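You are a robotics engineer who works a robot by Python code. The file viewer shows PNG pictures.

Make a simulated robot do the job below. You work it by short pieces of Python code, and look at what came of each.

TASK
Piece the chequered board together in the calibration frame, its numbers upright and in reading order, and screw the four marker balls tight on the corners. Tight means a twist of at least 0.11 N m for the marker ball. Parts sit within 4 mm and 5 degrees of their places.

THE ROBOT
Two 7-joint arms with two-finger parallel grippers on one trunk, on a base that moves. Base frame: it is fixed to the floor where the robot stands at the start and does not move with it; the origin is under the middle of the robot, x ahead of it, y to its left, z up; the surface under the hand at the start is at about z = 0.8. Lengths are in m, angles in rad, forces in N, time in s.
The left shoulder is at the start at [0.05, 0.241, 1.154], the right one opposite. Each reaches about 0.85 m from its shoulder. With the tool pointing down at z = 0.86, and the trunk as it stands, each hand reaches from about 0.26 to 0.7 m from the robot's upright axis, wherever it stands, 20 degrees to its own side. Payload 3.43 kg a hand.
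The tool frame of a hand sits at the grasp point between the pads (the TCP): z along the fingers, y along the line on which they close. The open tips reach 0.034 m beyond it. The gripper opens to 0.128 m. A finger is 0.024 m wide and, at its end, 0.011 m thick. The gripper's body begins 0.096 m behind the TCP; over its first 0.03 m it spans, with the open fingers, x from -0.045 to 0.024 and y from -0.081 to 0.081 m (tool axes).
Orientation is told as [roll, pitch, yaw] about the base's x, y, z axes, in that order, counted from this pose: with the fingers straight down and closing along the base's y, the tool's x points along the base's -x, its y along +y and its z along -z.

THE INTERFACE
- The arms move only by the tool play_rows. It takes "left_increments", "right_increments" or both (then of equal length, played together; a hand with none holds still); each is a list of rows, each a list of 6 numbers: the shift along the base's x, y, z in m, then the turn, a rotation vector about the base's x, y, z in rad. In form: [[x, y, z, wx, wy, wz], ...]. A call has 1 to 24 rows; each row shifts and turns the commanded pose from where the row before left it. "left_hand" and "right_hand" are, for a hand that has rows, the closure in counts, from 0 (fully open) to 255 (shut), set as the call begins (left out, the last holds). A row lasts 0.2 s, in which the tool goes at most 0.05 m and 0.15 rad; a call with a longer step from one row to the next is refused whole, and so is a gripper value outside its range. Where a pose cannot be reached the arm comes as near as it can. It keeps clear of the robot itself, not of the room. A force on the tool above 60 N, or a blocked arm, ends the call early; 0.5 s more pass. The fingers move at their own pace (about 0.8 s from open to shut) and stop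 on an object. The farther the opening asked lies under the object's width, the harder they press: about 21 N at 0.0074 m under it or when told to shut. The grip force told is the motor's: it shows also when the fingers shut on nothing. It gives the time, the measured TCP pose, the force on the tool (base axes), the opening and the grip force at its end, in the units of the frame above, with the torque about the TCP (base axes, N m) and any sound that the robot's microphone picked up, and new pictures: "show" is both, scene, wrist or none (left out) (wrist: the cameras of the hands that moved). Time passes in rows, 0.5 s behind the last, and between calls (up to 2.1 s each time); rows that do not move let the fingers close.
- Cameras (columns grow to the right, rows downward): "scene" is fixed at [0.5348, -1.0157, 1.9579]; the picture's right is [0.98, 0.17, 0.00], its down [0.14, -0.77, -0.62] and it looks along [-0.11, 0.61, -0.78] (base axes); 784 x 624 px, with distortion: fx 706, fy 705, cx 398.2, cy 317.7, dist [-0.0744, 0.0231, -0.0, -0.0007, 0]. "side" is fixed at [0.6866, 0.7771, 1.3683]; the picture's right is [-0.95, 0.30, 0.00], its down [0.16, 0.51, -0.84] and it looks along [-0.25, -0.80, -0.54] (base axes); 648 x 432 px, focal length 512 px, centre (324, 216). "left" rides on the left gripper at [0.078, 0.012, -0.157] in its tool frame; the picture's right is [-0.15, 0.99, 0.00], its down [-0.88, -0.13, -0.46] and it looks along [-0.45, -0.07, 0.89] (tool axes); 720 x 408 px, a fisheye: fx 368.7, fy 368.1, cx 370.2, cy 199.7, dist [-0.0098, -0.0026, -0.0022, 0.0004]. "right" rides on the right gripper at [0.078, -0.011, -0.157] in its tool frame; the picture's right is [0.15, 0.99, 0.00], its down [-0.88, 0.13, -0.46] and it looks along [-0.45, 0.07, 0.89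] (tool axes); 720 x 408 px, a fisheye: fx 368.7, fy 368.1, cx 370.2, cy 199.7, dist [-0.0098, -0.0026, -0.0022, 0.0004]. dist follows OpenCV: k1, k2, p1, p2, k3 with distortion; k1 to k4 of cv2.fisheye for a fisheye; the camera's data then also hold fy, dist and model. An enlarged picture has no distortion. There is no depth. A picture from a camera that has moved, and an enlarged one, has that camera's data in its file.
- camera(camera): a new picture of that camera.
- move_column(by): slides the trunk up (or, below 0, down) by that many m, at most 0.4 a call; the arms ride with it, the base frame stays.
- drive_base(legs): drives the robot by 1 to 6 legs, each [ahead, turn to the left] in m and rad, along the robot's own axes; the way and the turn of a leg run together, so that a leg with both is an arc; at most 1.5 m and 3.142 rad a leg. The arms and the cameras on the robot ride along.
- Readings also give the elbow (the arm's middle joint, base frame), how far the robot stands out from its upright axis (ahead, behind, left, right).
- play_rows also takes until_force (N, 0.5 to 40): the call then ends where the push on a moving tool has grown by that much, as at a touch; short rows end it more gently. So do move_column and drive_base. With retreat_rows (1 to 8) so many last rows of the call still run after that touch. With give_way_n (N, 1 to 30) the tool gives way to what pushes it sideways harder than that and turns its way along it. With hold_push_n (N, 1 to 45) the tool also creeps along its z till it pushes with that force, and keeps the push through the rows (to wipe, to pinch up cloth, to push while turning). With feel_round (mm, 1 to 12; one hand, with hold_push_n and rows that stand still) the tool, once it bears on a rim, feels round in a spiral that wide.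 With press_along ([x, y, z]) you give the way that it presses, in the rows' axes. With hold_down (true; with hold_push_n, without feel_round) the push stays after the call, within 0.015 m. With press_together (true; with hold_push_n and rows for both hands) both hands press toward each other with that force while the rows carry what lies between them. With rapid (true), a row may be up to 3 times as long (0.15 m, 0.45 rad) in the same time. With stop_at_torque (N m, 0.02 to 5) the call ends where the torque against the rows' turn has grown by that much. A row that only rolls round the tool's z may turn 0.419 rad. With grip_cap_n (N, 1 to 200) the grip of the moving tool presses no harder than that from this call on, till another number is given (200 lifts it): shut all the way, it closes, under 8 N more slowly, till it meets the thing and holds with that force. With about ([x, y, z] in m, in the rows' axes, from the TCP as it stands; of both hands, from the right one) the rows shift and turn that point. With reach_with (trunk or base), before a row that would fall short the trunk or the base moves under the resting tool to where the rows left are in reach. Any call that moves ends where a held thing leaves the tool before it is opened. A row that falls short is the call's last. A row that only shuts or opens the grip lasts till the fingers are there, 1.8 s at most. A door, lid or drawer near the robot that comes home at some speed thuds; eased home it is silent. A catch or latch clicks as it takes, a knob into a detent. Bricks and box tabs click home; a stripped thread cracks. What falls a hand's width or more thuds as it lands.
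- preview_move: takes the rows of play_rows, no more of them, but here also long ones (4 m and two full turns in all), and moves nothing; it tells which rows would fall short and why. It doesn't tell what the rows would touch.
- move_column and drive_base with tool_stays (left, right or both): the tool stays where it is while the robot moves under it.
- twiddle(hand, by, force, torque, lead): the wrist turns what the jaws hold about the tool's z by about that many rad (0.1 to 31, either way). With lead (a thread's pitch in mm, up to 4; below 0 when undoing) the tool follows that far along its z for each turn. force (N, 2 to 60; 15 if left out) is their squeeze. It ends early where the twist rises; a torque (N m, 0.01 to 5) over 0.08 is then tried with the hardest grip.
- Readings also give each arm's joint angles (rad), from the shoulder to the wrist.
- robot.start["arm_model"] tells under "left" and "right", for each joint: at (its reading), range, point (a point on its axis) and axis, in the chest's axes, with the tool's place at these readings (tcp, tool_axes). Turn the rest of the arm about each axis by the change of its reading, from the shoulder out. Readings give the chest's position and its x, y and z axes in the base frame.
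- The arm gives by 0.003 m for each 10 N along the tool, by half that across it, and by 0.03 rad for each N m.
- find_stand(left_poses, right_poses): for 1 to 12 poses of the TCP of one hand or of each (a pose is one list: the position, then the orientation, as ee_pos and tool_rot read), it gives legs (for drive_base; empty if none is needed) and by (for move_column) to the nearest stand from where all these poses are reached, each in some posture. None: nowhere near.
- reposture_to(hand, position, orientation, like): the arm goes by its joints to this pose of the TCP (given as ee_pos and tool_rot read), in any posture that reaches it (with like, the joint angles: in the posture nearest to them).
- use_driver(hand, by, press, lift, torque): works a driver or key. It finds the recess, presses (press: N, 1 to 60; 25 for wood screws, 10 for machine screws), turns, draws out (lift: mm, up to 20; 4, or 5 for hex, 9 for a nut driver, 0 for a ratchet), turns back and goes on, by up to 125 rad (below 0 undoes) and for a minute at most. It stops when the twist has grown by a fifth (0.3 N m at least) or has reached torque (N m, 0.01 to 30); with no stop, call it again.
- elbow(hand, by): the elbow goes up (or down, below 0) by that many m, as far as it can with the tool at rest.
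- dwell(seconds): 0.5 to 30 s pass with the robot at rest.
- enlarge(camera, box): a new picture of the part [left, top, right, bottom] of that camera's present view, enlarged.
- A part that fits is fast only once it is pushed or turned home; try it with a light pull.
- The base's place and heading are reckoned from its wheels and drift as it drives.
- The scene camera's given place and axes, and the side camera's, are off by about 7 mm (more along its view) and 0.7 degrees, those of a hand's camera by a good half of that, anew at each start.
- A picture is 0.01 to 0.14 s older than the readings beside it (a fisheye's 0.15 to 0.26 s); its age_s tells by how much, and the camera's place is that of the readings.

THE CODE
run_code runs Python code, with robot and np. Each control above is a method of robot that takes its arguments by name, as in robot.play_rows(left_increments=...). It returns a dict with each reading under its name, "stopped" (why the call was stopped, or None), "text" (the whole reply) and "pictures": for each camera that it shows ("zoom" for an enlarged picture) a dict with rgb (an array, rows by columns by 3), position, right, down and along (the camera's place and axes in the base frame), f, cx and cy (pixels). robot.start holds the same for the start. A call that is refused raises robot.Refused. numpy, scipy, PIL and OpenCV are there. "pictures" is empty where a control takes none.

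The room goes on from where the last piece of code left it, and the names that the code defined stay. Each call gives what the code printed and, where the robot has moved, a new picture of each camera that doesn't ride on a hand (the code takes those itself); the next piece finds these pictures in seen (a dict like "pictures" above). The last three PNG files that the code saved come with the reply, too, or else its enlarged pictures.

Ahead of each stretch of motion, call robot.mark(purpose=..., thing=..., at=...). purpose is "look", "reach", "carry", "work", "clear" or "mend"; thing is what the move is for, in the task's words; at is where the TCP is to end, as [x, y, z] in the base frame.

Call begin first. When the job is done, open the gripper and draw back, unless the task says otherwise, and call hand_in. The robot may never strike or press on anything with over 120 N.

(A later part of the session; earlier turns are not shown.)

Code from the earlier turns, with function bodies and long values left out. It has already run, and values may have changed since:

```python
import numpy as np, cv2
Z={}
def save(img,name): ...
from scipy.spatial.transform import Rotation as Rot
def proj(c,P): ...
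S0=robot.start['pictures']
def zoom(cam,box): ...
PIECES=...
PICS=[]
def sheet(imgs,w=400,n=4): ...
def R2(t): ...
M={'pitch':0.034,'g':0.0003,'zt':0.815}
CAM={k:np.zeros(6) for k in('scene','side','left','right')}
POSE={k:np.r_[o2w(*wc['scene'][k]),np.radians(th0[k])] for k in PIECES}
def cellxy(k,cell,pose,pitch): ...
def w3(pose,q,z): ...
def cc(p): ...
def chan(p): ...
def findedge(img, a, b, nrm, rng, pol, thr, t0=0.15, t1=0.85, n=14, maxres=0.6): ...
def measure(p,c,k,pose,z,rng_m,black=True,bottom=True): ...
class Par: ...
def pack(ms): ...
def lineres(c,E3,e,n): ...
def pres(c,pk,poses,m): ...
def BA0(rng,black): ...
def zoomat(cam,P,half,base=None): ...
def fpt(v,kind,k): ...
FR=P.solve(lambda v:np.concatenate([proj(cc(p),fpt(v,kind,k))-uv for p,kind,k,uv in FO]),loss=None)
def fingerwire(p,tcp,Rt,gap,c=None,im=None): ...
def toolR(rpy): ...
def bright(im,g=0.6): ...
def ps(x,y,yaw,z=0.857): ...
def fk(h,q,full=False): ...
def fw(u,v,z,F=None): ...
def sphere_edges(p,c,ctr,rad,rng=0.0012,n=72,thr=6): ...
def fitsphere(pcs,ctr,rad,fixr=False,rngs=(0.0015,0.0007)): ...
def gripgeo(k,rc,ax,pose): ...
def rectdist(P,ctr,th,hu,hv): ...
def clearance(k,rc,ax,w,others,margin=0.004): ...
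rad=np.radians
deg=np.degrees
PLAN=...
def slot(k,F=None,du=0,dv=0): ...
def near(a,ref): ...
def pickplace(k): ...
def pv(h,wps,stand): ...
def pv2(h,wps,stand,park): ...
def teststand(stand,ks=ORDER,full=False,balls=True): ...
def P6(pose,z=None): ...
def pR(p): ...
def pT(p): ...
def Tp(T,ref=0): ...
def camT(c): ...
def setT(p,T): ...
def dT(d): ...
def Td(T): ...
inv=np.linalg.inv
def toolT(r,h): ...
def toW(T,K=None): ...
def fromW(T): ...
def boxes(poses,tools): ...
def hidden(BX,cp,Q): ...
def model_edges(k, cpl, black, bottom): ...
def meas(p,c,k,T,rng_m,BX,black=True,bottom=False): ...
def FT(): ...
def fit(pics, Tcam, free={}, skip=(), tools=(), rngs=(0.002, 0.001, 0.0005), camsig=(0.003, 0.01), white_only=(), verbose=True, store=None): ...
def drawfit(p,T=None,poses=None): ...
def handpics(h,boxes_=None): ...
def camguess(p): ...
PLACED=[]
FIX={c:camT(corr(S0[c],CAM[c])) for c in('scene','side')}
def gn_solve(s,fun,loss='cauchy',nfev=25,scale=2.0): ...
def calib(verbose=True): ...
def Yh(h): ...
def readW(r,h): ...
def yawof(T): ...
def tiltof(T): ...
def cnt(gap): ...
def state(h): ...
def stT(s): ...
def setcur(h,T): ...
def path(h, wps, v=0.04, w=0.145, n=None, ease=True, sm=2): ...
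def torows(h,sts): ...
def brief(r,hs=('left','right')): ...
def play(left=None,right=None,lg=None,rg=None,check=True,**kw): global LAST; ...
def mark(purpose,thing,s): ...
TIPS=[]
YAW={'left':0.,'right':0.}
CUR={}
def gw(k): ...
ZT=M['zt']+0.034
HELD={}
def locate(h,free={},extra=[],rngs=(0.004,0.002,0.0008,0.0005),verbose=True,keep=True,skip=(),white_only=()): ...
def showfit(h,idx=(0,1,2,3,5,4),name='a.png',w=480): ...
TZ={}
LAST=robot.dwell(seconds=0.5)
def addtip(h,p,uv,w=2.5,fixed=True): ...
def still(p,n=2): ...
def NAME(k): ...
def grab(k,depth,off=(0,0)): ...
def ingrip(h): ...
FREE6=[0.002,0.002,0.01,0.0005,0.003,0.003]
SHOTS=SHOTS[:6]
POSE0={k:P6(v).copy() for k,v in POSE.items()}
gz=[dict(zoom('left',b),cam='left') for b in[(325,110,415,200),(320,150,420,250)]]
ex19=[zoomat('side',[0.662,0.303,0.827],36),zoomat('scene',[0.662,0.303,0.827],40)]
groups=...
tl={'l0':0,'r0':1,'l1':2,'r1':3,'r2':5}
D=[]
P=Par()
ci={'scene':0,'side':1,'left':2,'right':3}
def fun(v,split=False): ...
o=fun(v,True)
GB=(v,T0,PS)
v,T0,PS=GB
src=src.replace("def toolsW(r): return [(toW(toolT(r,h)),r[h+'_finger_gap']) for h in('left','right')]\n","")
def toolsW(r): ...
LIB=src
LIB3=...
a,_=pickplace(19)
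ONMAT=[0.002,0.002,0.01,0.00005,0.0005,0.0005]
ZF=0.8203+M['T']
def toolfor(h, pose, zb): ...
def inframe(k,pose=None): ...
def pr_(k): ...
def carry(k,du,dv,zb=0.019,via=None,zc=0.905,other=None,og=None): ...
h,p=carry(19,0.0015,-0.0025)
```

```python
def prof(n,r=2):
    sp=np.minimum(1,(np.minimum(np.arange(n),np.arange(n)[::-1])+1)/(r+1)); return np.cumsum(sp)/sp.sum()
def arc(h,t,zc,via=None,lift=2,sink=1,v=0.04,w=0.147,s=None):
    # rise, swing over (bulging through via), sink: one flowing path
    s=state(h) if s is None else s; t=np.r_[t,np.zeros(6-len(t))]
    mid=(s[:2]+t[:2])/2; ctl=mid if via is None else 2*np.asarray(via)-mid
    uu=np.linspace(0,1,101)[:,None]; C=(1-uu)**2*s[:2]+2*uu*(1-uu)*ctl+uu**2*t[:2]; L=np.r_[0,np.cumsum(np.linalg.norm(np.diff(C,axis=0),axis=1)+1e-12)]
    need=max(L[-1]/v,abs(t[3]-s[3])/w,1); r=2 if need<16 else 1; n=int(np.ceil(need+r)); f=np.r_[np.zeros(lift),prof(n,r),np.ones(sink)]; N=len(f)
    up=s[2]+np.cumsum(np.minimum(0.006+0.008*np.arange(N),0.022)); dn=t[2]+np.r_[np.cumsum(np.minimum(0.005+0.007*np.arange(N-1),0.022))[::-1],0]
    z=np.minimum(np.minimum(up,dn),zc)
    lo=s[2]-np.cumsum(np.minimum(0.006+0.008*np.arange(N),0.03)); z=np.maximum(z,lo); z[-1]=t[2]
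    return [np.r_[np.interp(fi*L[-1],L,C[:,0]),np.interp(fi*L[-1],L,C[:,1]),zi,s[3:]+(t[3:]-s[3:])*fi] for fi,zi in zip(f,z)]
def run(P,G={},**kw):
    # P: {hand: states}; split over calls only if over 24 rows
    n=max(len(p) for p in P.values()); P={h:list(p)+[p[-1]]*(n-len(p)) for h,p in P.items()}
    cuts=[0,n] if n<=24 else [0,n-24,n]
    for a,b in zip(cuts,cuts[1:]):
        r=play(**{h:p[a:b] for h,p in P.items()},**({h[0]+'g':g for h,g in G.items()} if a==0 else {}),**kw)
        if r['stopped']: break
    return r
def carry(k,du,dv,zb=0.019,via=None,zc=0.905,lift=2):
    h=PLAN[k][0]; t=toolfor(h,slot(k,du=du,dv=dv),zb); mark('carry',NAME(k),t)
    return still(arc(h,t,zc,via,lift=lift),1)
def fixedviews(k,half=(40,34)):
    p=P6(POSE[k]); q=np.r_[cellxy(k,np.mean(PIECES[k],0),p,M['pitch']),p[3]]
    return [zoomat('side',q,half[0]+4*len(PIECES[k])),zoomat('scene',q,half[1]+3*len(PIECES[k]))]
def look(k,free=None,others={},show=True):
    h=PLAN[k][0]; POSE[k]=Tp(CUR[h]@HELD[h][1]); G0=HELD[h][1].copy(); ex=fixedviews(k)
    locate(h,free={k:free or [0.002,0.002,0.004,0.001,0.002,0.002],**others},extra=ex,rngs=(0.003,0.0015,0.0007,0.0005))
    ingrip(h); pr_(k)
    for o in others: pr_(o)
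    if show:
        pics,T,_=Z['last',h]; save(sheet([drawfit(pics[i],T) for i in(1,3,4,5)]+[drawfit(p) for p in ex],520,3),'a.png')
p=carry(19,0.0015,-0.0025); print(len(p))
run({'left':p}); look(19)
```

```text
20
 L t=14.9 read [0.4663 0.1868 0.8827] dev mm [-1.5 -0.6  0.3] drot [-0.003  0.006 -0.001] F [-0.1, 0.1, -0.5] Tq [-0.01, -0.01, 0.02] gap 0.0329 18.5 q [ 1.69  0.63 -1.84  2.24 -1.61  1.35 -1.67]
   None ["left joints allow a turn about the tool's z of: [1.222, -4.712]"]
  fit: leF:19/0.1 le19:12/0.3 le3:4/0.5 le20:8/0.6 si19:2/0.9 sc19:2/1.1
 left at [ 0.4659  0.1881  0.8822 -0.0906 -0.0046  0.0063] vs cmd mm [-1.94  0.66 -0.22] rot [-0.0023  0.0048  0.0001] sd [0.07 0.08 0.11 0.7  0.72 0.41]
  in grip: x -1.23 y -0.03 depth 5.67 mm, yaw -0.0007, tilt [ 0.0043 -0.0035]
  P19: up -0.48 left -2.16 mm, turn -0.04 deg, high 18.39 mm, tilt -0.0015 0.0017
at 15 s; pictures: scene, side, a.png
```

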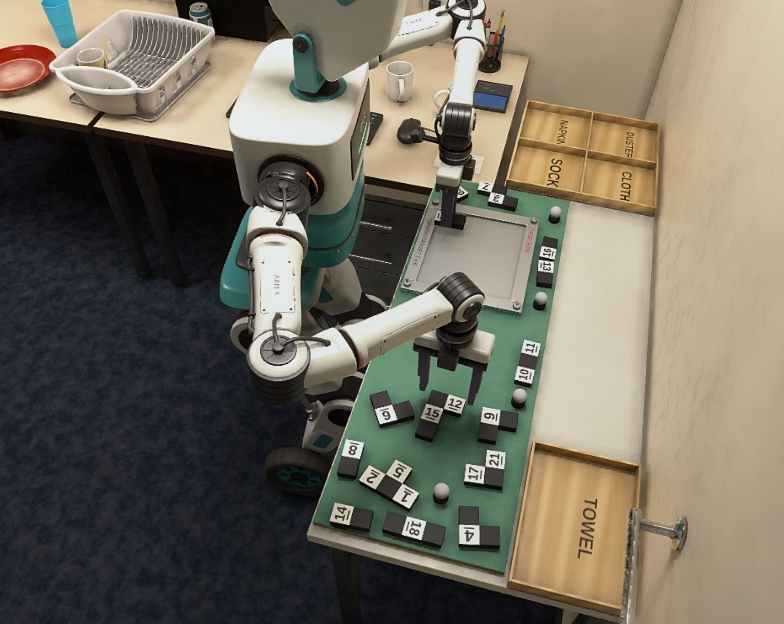

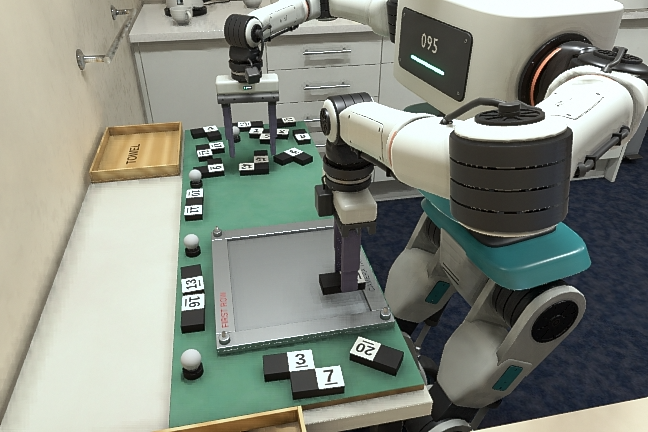

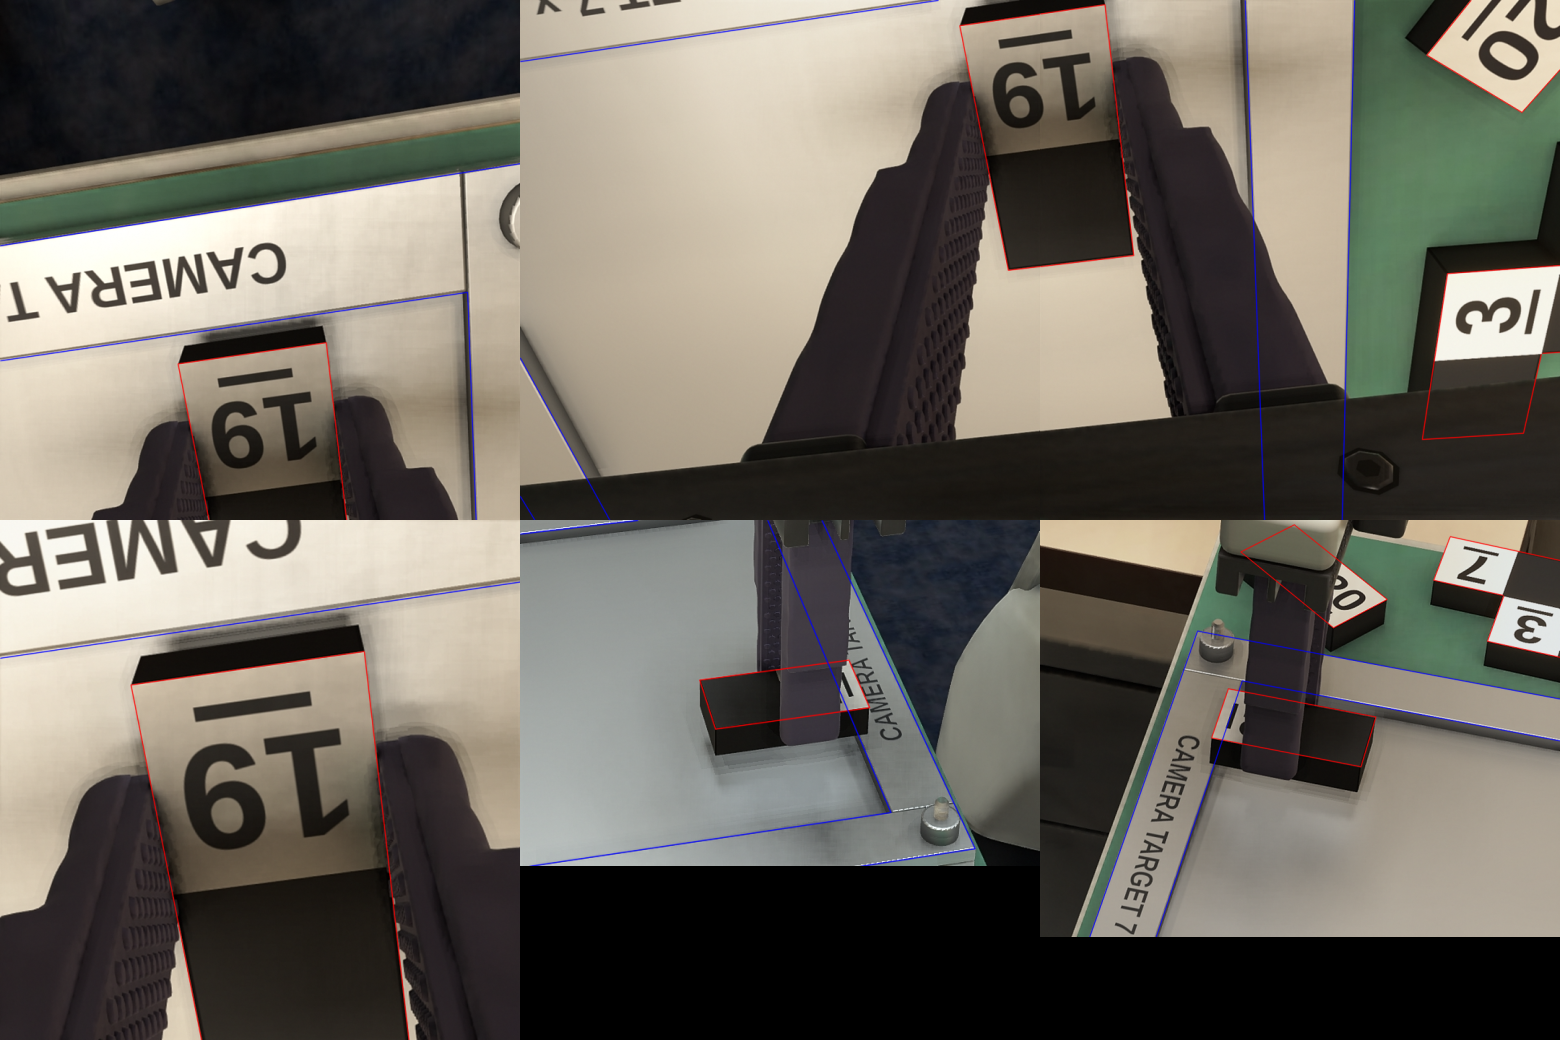

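```python
def goto(k,pts,steps,uf=4,n_still=1,**kw):
    # pts: (up,left,high) in mm from the nominal place; steps: rows for each leg
    h=PLAN[k][0]; s=state(h); p=[]
    for q,n in zip(pts,steps):
        pose=slot(k,du=q[0]/1000,dv=q[1]/1000)
        if len(q)>3:
            c=cellxy(k,np.mean(PIECES[k],0),pose,M['pitch']); pose=np.r_[c+R2(q[3])@(pose[:2]-c),pose[2]+q[3]]
        t=toolfor(h,pose,q[2]/1000); t[3]=near(t[3],s[3]); p+=[s+(t-s)*(i+1)/n for i in range(n)]; s=t
    mark('carry',NAME(k),s)
    return play(**{h:still(p,n_still)},until_force=uf,**kw)
goto(19,[(0.8,-0.9,12),(0.8,-0.9,1.0)],[2,4]); look(19)
```

```text
L t=16.5 read [0.4685 0.1894 0.8648] dev mm [ 1.2  0.1 -0. ] drot [-0.001  0.002  0.   ] F [-0.3, -0.1, 0.0] Tq [0.03, 0.0, 0.01] gap 0.0329 17.9 q [ 1.66  0.63 -1.87  2.22 -1.66  1.33 -1.68]
   None ["left joints allow a turn about the tool's z of: [1.222, -4.712]"]
  fit: leF:18/0.1 le19:13/0.3 le3:2/0.3 le20:8/0.2 si19:2/0.4 sc19:2/0.4
 left at [ 0.4678  0.1901  0.8657 -0.0912 -0.0021  0.0068] vs cmd mm [0.53 0.87 0.87] rot [ 0.001   0.0022 -0.0013] sd [0.06 0.07 0.12 0.82 0.88 0.5 ]
  in grip: x -1.25 y -0.02 depth 5.62 mm, yaw -0.0003, tilt [ 0.0044 -0.002 ]
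  P19: up 1.21 left 0.03 mm, turn -0.09 deg, high 1.80 mm, tilt -0.0005 0.0022
at 17 s; pictures: scene, side, a.png
```

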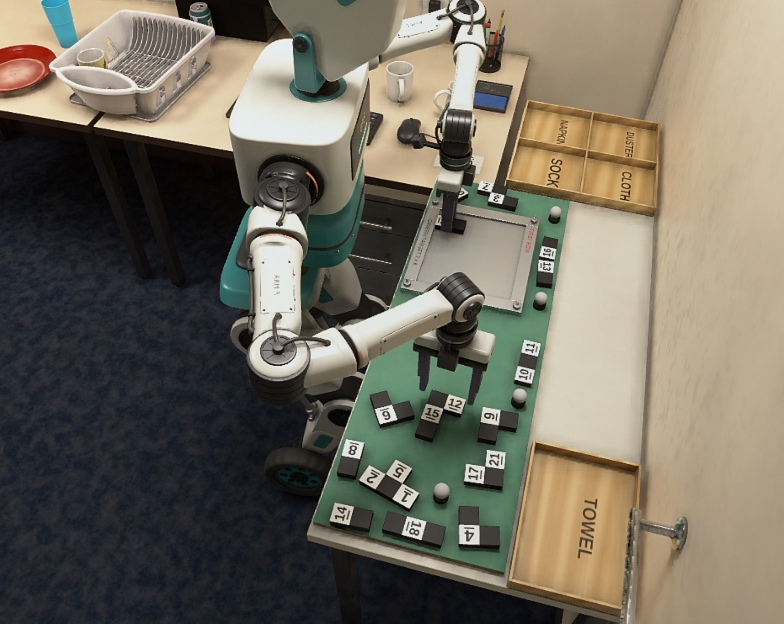

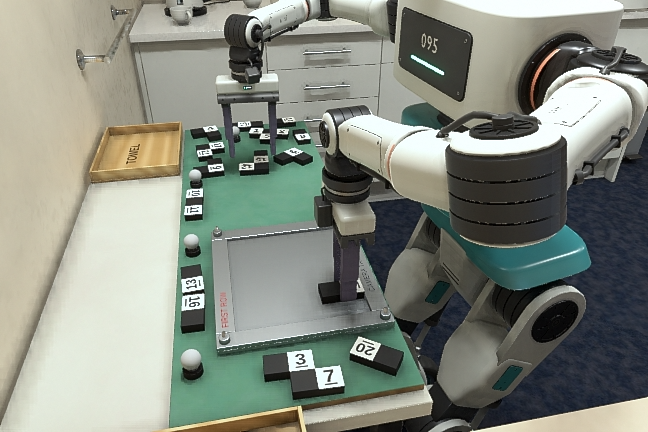

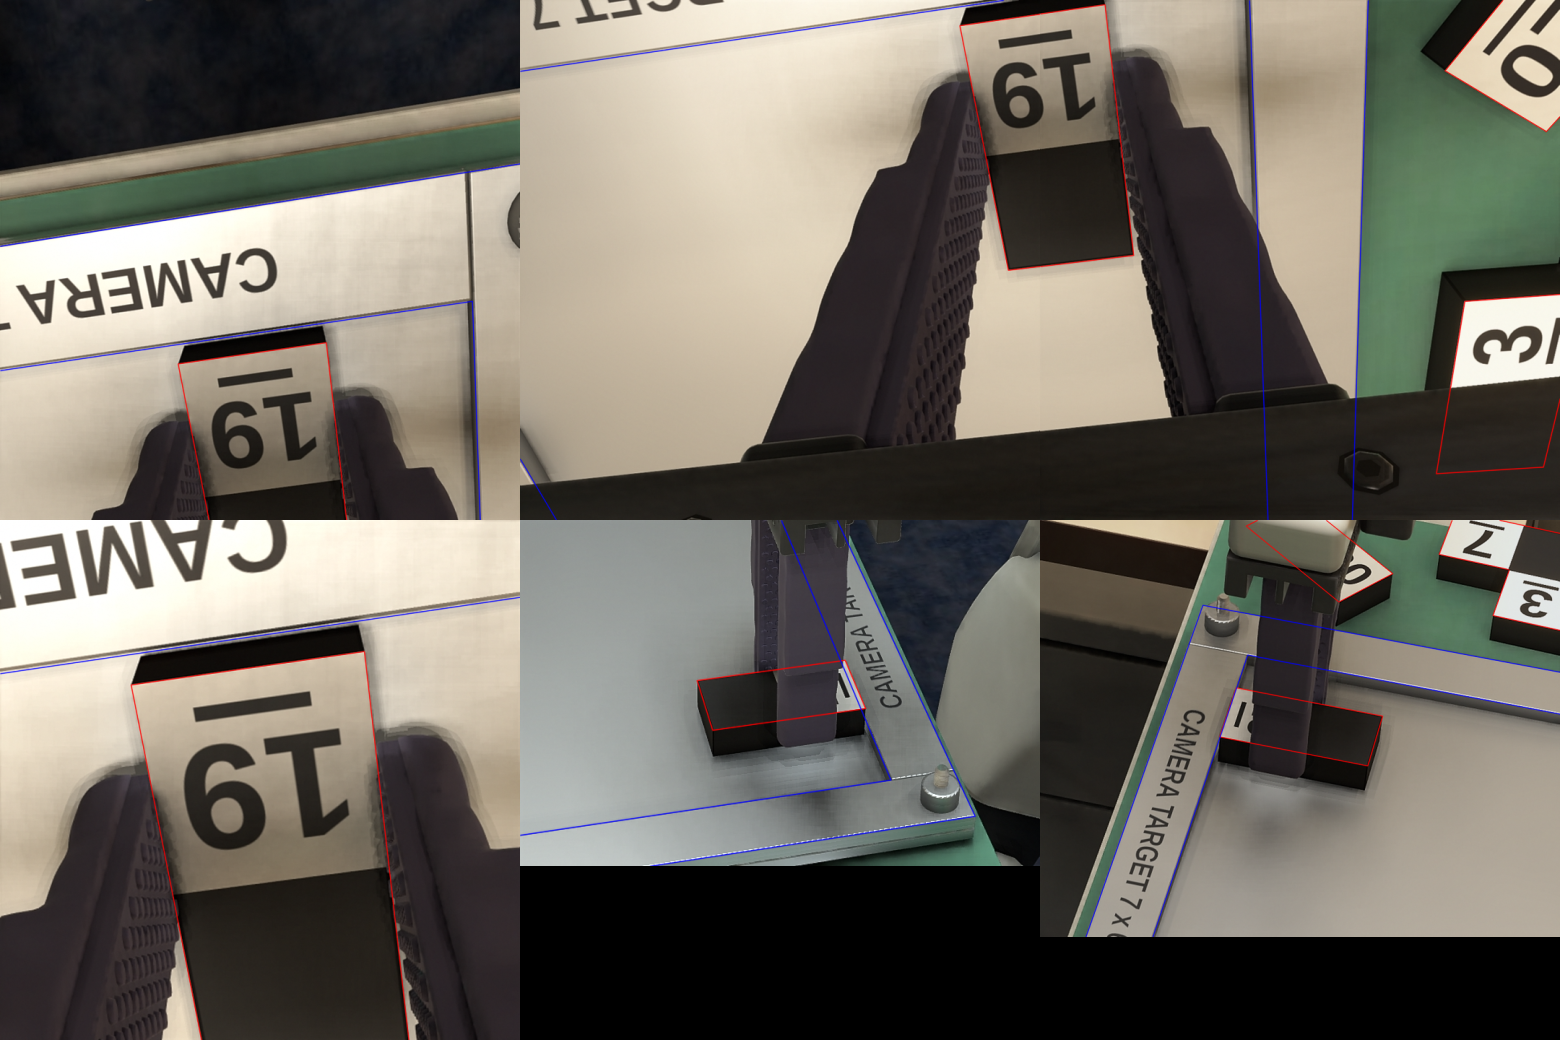

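```python
def fixtilt(h,z0):
    k,G=HELD[h]; _,rc,ax,w,y0,y1=PLAN[k]; r0,c0=PIECES[k][0]; c=np.array([-(rc[0]-r0)*M['pitch'],-(rc[1]-c0)*M['pitch'],0]); q=G[:3,:3]@c+G[:3,3]
    G=G.copy(); G[:3,:3]=Rot.from_rotvec(np.cross(G[:3,2],z0)).as_matrix()@G[:3,:3]; G[:3,3]=q-G[:3,:3]@c; HELD[h]=(k,G); POSE[k]=Tp(CUR[h]@G)
GZ={'left':np.array([0.0013,-0.0012,-1.0])}
def look(k,free=None,others={},show=True):
    h=PLAN[k][0]; POSE[k]=Tp(CUR[h]@HELD[h][1]); ex=fixedviews(k)
    locate(h,free={k:free or [0.002,0.002,0.004,0.001,0.001,0.001],**others},extra=ex,rngs=(0.003,0.0015,0.0007,0.0005))
    fixtilt(h,GZ[h]); ingrip(h); pr_(k)
    for o in others: pr_(o)
    if show:
        pics,T,_=Z['last',h]; save(sheet([drawfit(pics[i],T) for i in(1,3,4,5)]+[drawfit(p) for p in ex],520,3),'a.png')
fixtilt('left',GZ['left'])
goto(19,[(-0.6,-0.9,0.6),(-0.6,-0.9,-0.1)],[3,1],n_still=2); look(19)
```

```text
L t=17.9 read [0.4674 0.1889 0.8627] dev mm [ 1.6 -0.5 -1.1] drot [-0.003 -0.001  0.002] F [0.4, -0.1, 2.0] Tq [-0.01, 0.02, 0.02] gap 0.0329 17.7 q [ 1.66  0.62 -1.87  2.23 -1.67  1.33 -1.66]
   None ["left joints allow a turn about the tool's z of: [1.222, -4.712]"]
  fit: leF:19/0.2 le19:13/0.3 le3:2/0.6 le20:8/0.3 si19:2/0.2 sc19:2/0.1
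 left at [ 0.4663  0.1894  0.8634 -0.0907 -0.0024 -0.0004] vs cmd mm [ 0.52  0.05 -0.39] rot [-0.0013 -0.0018 -0.0011] sd [0.06 0.07 0.12 0.8  0.86 0.48]
  in grip: x -1.13 y -0.02 depth 5.91 mm, yaw -0.0011, tilt [ 0.0013 -0.0012]
  P19: up -0.14 left -0.84 mm, turn -0.02 deg, high -0.18 mm, tilt -0.0013 -0.0018
at 18 s; pictures: scene, side, a.png
```

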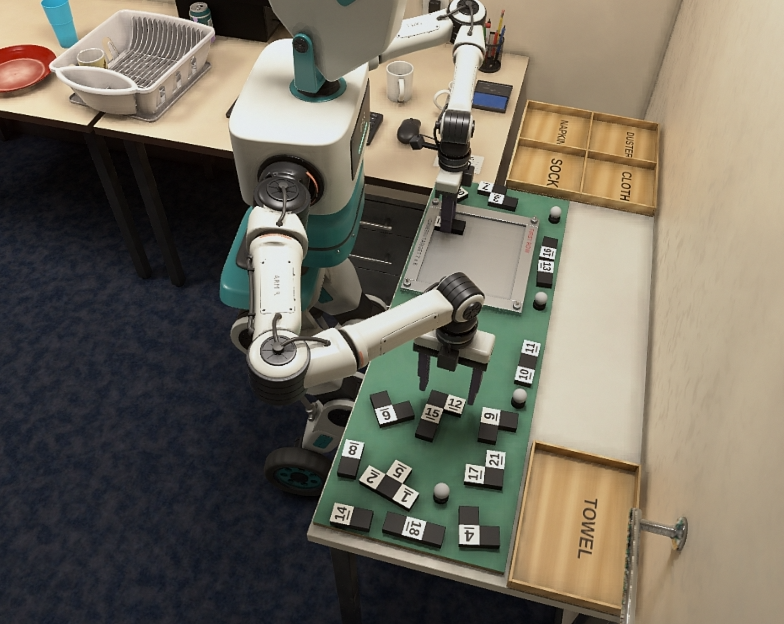

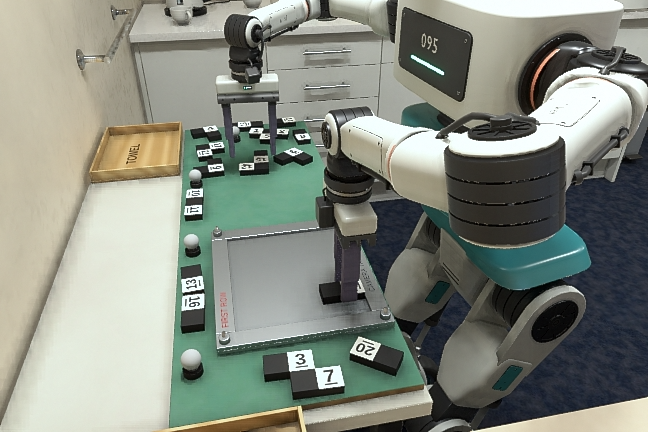

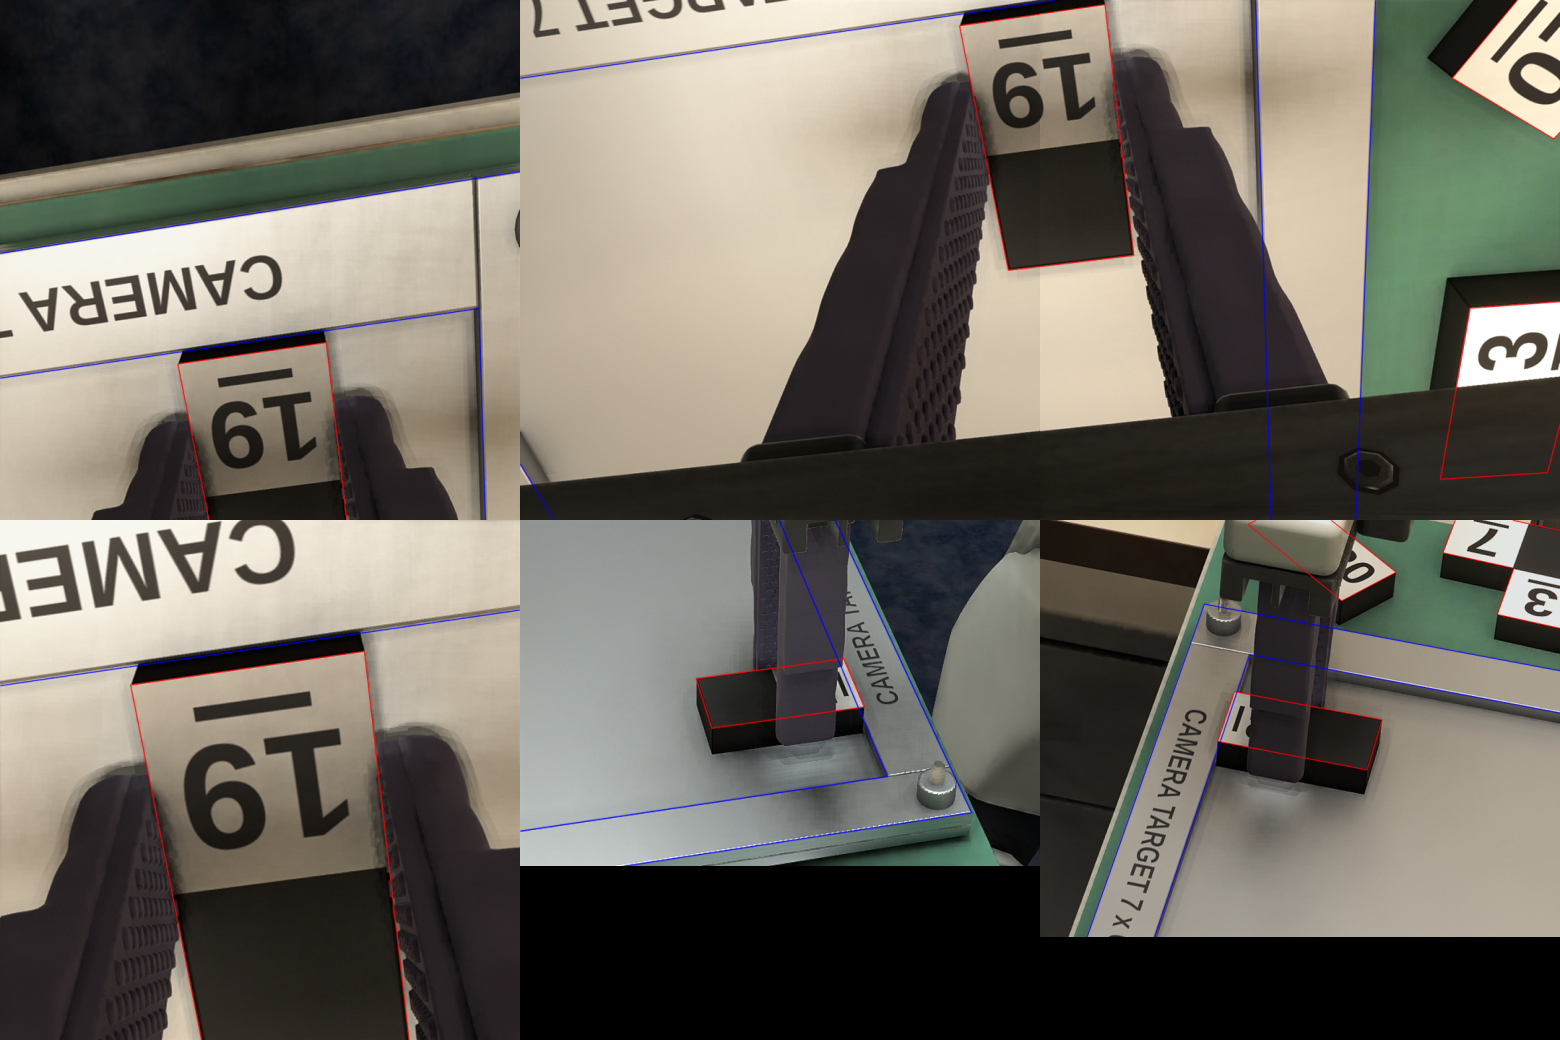

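```python
ZF=0.83538
def release(k,extra=0.007):
    h=PLAN[k][0]; s=state(h); mark('clear',NAME(k),s)
    r=play(**{h:[s],h[0]+'g':gw(k)+extra},check=False); del HELD[h]; POSE[k]=np.r_[POSE[k][:3],ZF,0,0]; PLACED.append(k); return r
def hoverfor(k,above=0.02):
    a,_=pickplace(k); return np.r_[a[:2],ZT+above,a[2],0,0]
def survey(ks,show=False,zfree=0.0003,rngs=(0.0015,0.0008,0.0005)):
    pics=[zoomat('side',fw(u,v,ZF),44) for u,v in((-0.045,0.055),(-0.045,-0.055),(0.045,0.055),(0.045,-0.055))]+[zoomat('scene',fw(u,v,ZF),42) for u,v in((-0.04,0.055),(-0.04,-0.055),(0.04,0.055),(0.04,-0.055))]
    _,fp,sd=fit(pics,{},free={k:[0.001,0.001,0.015,zfree,0.003,0.003] for k in ks},tools=toolsW(),rngs=rngs)
    for k in ks: POSE[k]=fp[k]; pr_(k)
    if show: save(sheet([drawfit(p) for p in pics],480,4),'b.png')
release(19)
t=hoverfor(20); mark('reach',NAME(20),t)
run({'left':still(arc('left',t,0.90),1)})
survey([19],True); locate('left'); showfit('left',idx=(1,5))
```

```text
L t=18.7 read [0.4674 0.1892 0.8626] dev mm [ 1.1 -0.2 -0.8] drot [-0.001  0.     0.003] F [-0.5, -0.5, 0.1] Tq [-0.03, -0.02, 0.02] gap 0.0406 0.1 q [ 1.66  0.62 -1.87  2.23 -1.67  1.33 -1.66]
   None ["left joints allow a turn about the tool's z of: [1.222, -4.712]"]
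 L t=23.3 read [0.4674 0.3218 0.881 ] dev mm [ 0.6 -1.1 -0.3] drot [-0.003  0.002  0.004] F [-0.5, 0.5, -0.4] Tq [-0.03, -0.01, 0.0] gap 0.0406 0.1 q [ 1.76  1.12 -1.92  2.33 -1.63  1.38  0.41]
   None ["left joints allow a turn about the tool's z of: [3.316, -2.618]"]
  fit: sc19:9/0.2
  P19: up -0.36 left -0.71 mm, turn -0.05 deg, high 0.01 mm, tilt -0.0003 -0.0002
  fit: le3:18/0.2 leF:8/0.5 le20:18/0.2 le19:4/0.5
 left at [ 0.4678  0.3217  0.882   2.403  -0.0024  0.0043] vs cmd mm [ 0.99 -1.2   0.71] rot [-0.0024  0.0043  0.0044] sd [0.05 0.04 0.05 0.6  0.65 0.21]
at 23 s; pictures: scene, side, b.png, a.png
```

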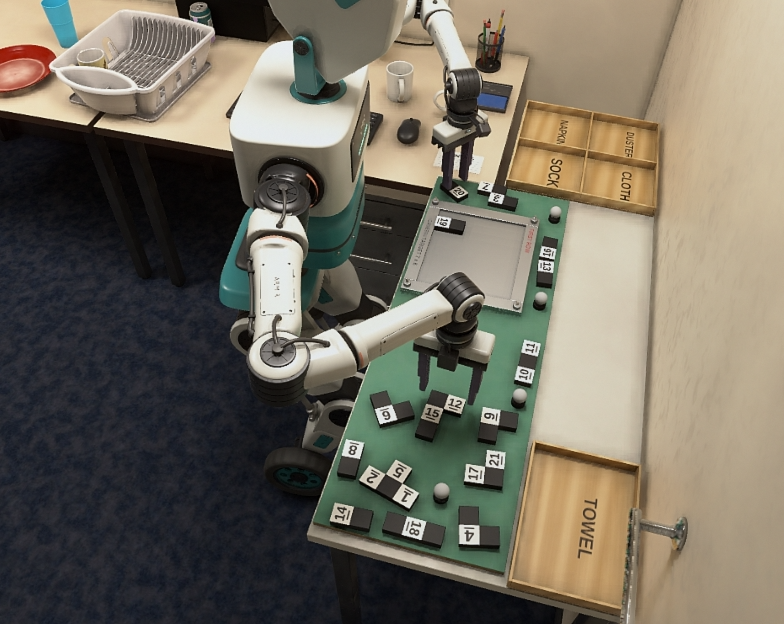

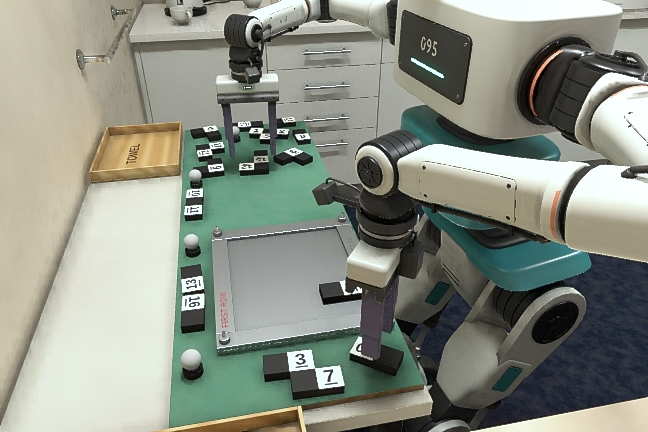

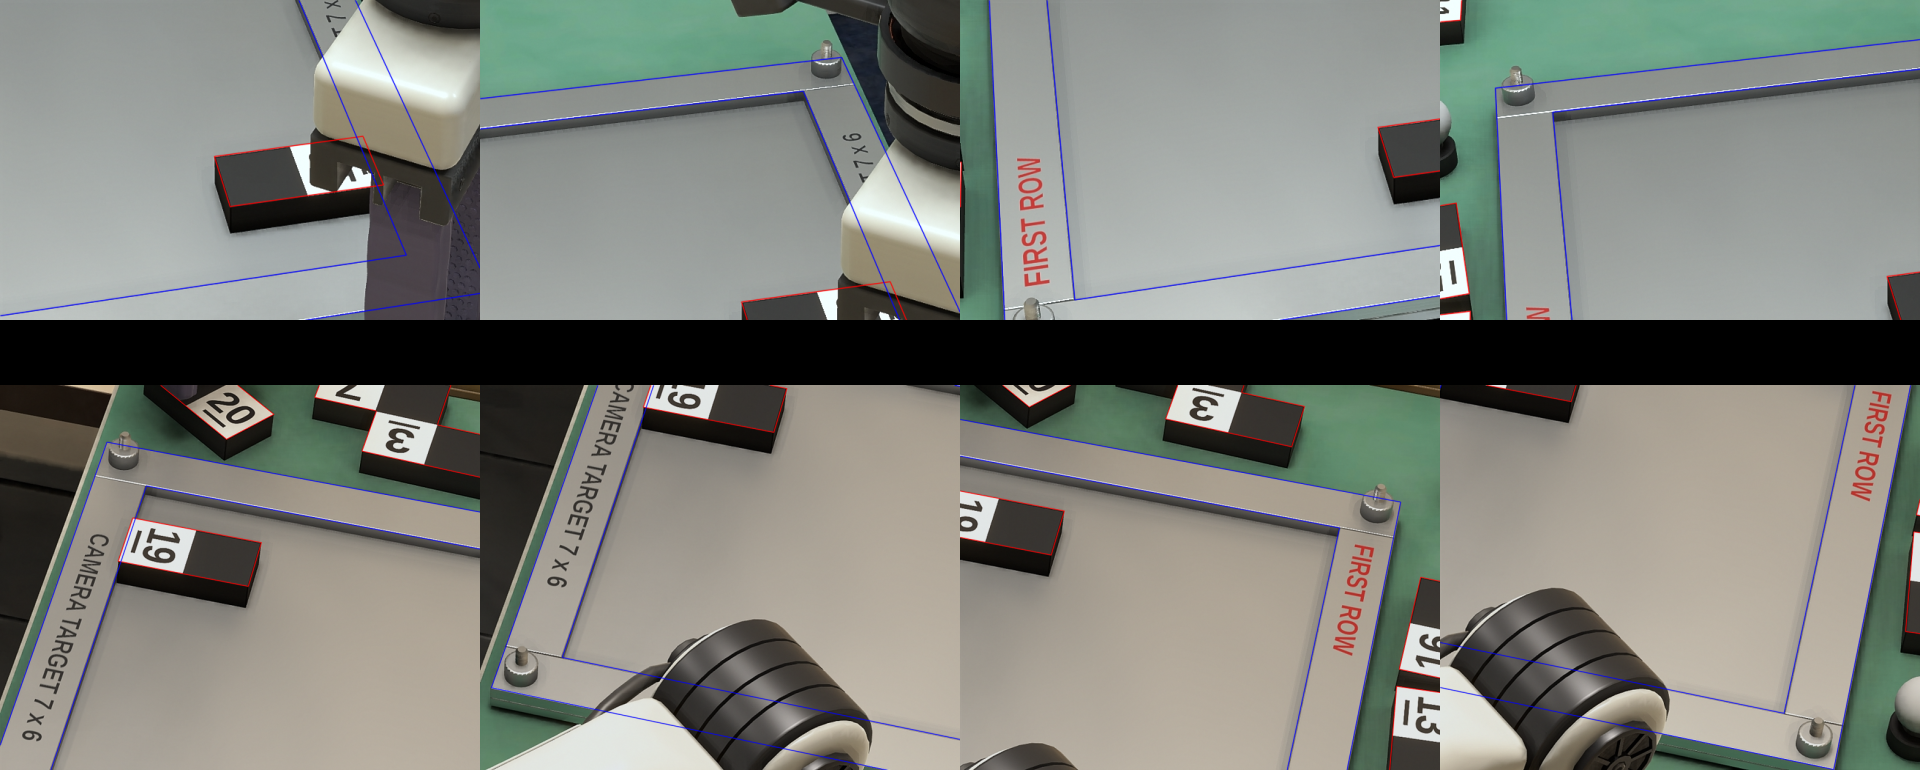

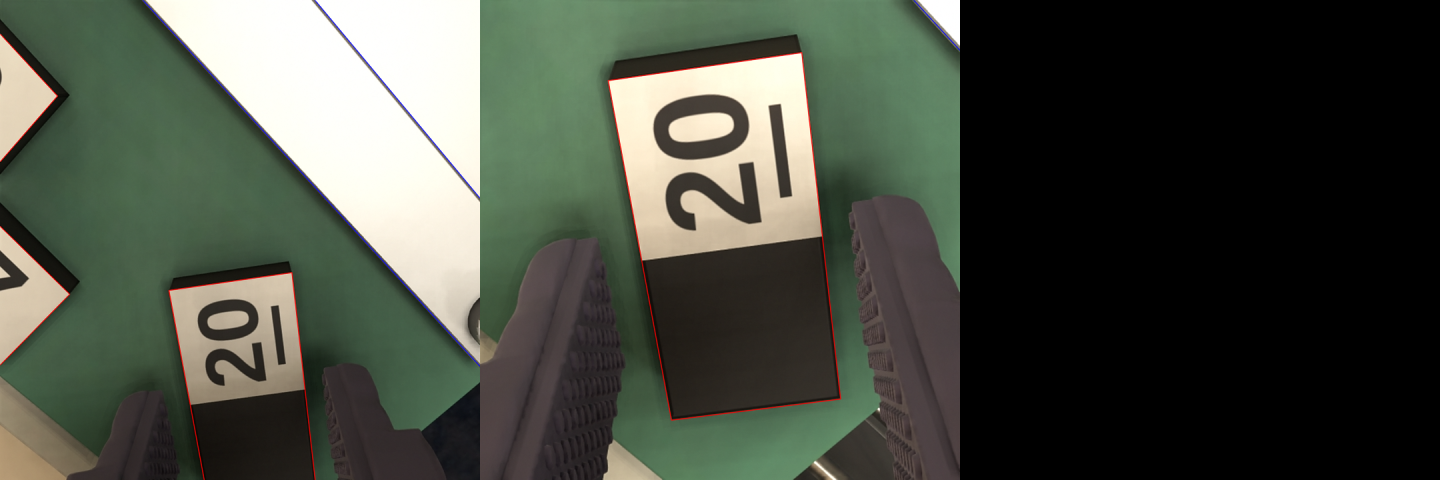

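```python
def pick(k,depth,off=(0,0)):
    h=PLAN[k][0]
    if not grab(k,depth,off): print('STOPPED'); return False
    locate(h,free={k:ONMAT},extra=fixedviews(k),onmat=True,rngs=(0.003,0.0015,0.0007,0.0005))
    G=HELD[h][1]; GZ[h]=np.array([G[0,2],0.3*G[1,2],-1]); fixtilt(h,GZ[h]); ingrip(h)
    return abs(LAST[h+'_finger_gap']-gw(k))<0.002
def brief(r,hs=('left','right')):
    for h in hs:
        T=readW(r,h); Fb=np.array(r[h+'_ft_force']); Fb[:2]=R2(-FR['F'][2])@Fb[:2]
        print(f" {h[0].upper()} t={r['time_s']} read",T[:3,3].round(4),'dev',((T[:3,3]-CUR[h][:3,3])*1000).round(1),'F(up,left,z)',Fb.round(1),'Tq',r[h+'_wrist_torque'],'gap',r[h+'_finger_gap'],r[h+'_finger_force'],'q',np.round(r[h+'_joint angles'],1))
    ex=[l for l in r['text'].split('\n') if not l.startswith(('time_s','left_','right_','trunk','robot x','stands','chest','left joints','right joints'))]
    if r['stopped'] or ex: print('  ',r['stopped'],ex)
if pick(20,0.0065):
    run({'left':carry(20,0.0015,-0.0020,via=(0.475,0.23))}); look(20)
```

```text
L t=25.2 read [0.4658 0.3236 0.853 ] dev [-1.   0.7 -1.8] F(up,left,z) [0.4 0.  1. ] Tq [0.0, 0.02, 0.03] gap 0.0406 0.1 q [ 1.7  1.1 -2.   2.3 -1.7  1.3  0.4]
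 L t=26.2 read [0.4642 0.3248 0.854 ] dev [-2.6  1.9 -0.8] F(up,left,z) [ 0.4  1.  -0.1] Tq [0.02, -0.02, 0.01] gap 0.0324 18.8 q [ 1.7  1.1 -2.   2.3 -1.7  1.3  0.4]
  fit: le3:14/0.2 leF:6/0.5 le20:16/0.3 le19:4/0.4 si20:3/0.2 sc20:4/0.2
 left at [ 0.4649  0.3241  0.8534  2.3921  0.0012 -0.003 ] vs cmd mm [-1.9   1.18 -1.45] rot [ 0.0012 -0.003  -0.0065] sd [0.03 0.04 0.05 0.63 0.64 0.23]
  in grip: x 1.96 y -0.03 depth 7.90 mm, yaw -0.0047, tilt [ 0.001  -0.0008]
 L t=29.1 read [0.452  0.1394 0.8793] dev [-0.6 -0.5 -1.2] F(up,left,z) [ 0.2  0.2 -0.3] Tq [0.02, 0.03, -0.03] gap 0.0324 19.1 q [ 1.7  0.4 -1.8  2.2 -1.6  1.3  0. ]
  fit: leF:10/0.1 le20:11/0.2 le19:2/0.2 si20:4/0.4 sc20:5/0.2
 left at [ 0.4518  0.1395  0.8796  1.4811 -0.0008  0.0002] vs cmd mm [-0.77 -0.36 -0.88] rot [0.0003 0.0009 0.0043] sd [0.07 0.05 0.14 0.99 1.04 0.75]
  in grip: x 1.97 y -0.01 depth 7.95 mm, yaw -0.0052, tilt [ 0.001  -0.0008]
  P20: up 0.73 left -2.44 mm, turn 0.27 deg, high 18.17 mm, tilt 0.0003 0.0009
at 29 s; pictures: scene, side, a.png
```

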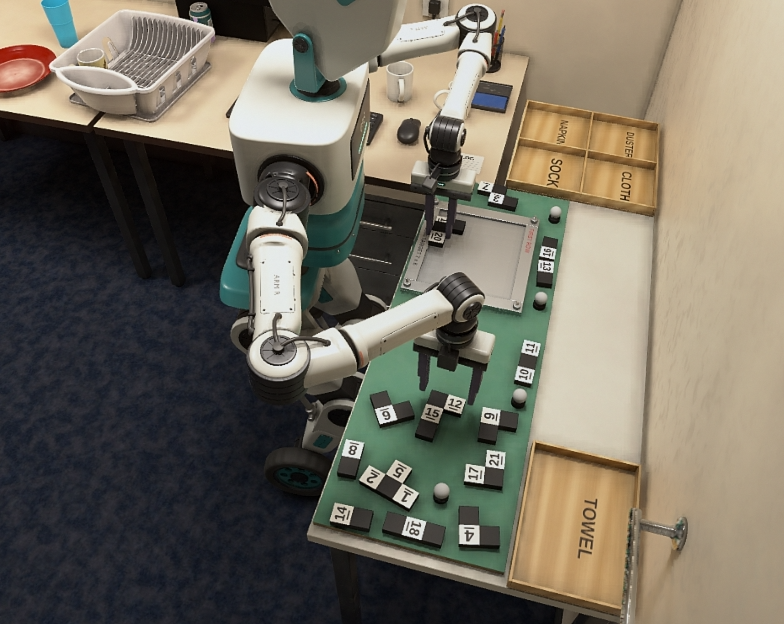

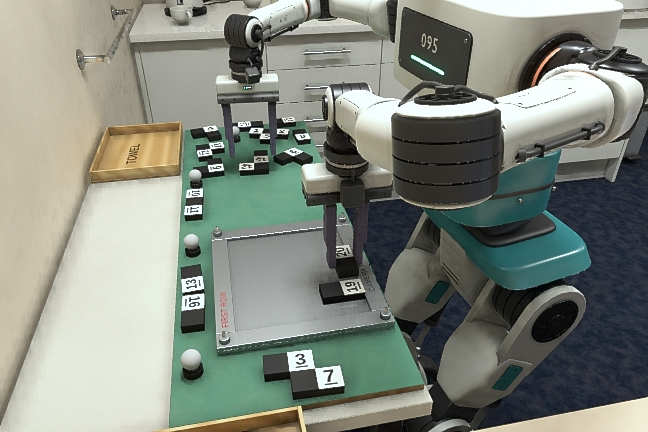

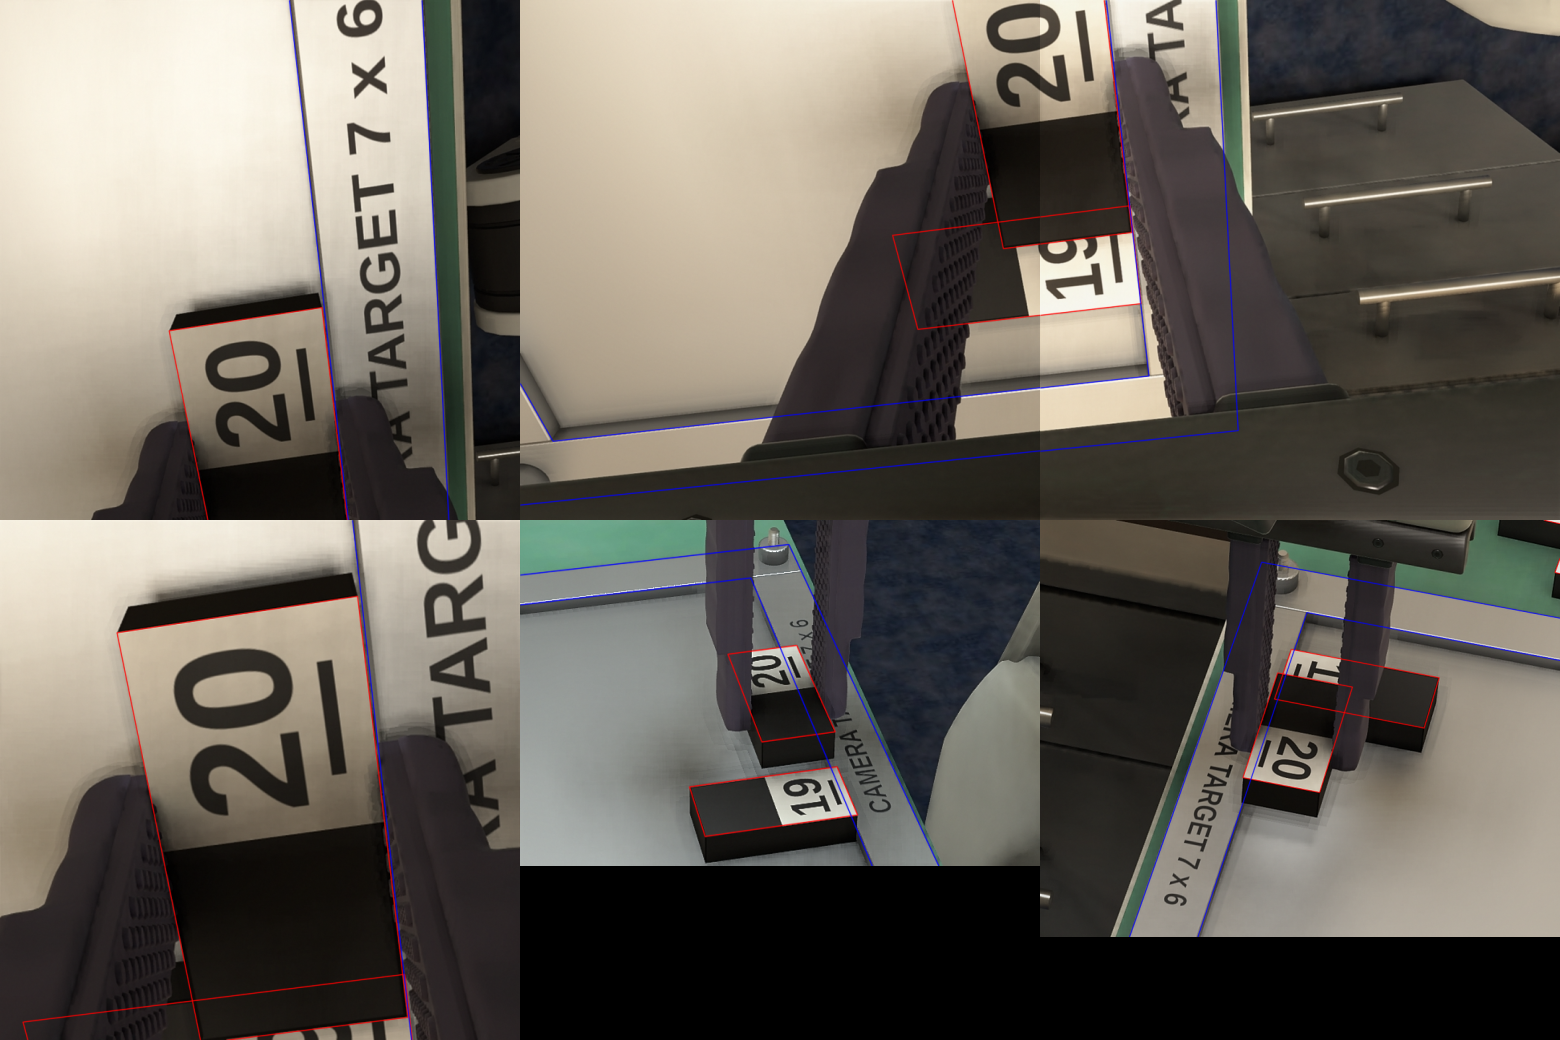

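```python
goto(20,[(1.4,-2.3,12),(1.4,-2.3,2.5),(-0.5,-0.5,0.8),(-0.5,-0.5,0.2)],[2,3,3,1],n_still=3); look(20,others={19:[0.0005,0.0005,0.005,0.0001,0.0005,0.0005]})
```

```text
L t=31.7 read [0.4537 0.141  0.8626] dev [ 2.9 -0.6  1. ] F(up,left,z) [-0.  -0.7 -0.5] Tq [-0.01, 0.01, 0.01] gap 0.0324 18.7 q [ 1.6  0.4 -1.9  2.2 -1.7  1.3  0. ]
  fit: le20:11/0.2 leF:8/0.2 le19:4/0.2 si19:4/0.2 si20:4/0.3 sc19:3/0.4 sc20:5/0.4
 left at [ 0.4526  0.1411  0.8627  1.4743 -0.0022 -0.0003] vs cmd mm [ 1.86 -0.46  1.09] rot [-0.0011  0.0005 -0.0021] sd [0.07 0.05 0.15 1.24 1.15 0.8 ]
  in grip: x 1.97 y -0.01 depth 7.97 mm, yaw -0.0049, tilt [ 0.001  -0.0008]
  P20: up 1.37 left -0.82 mm, turn -0.13 deg, high 1.31 mm, tilt -0.0011 0.0005
  P19: up -0.33 left -0.61 mm, turn -0.02 deg, high -0.02 mm, tilt -0.0004 -0.0002
at 32 s; pictures: scene, side, a.png
```

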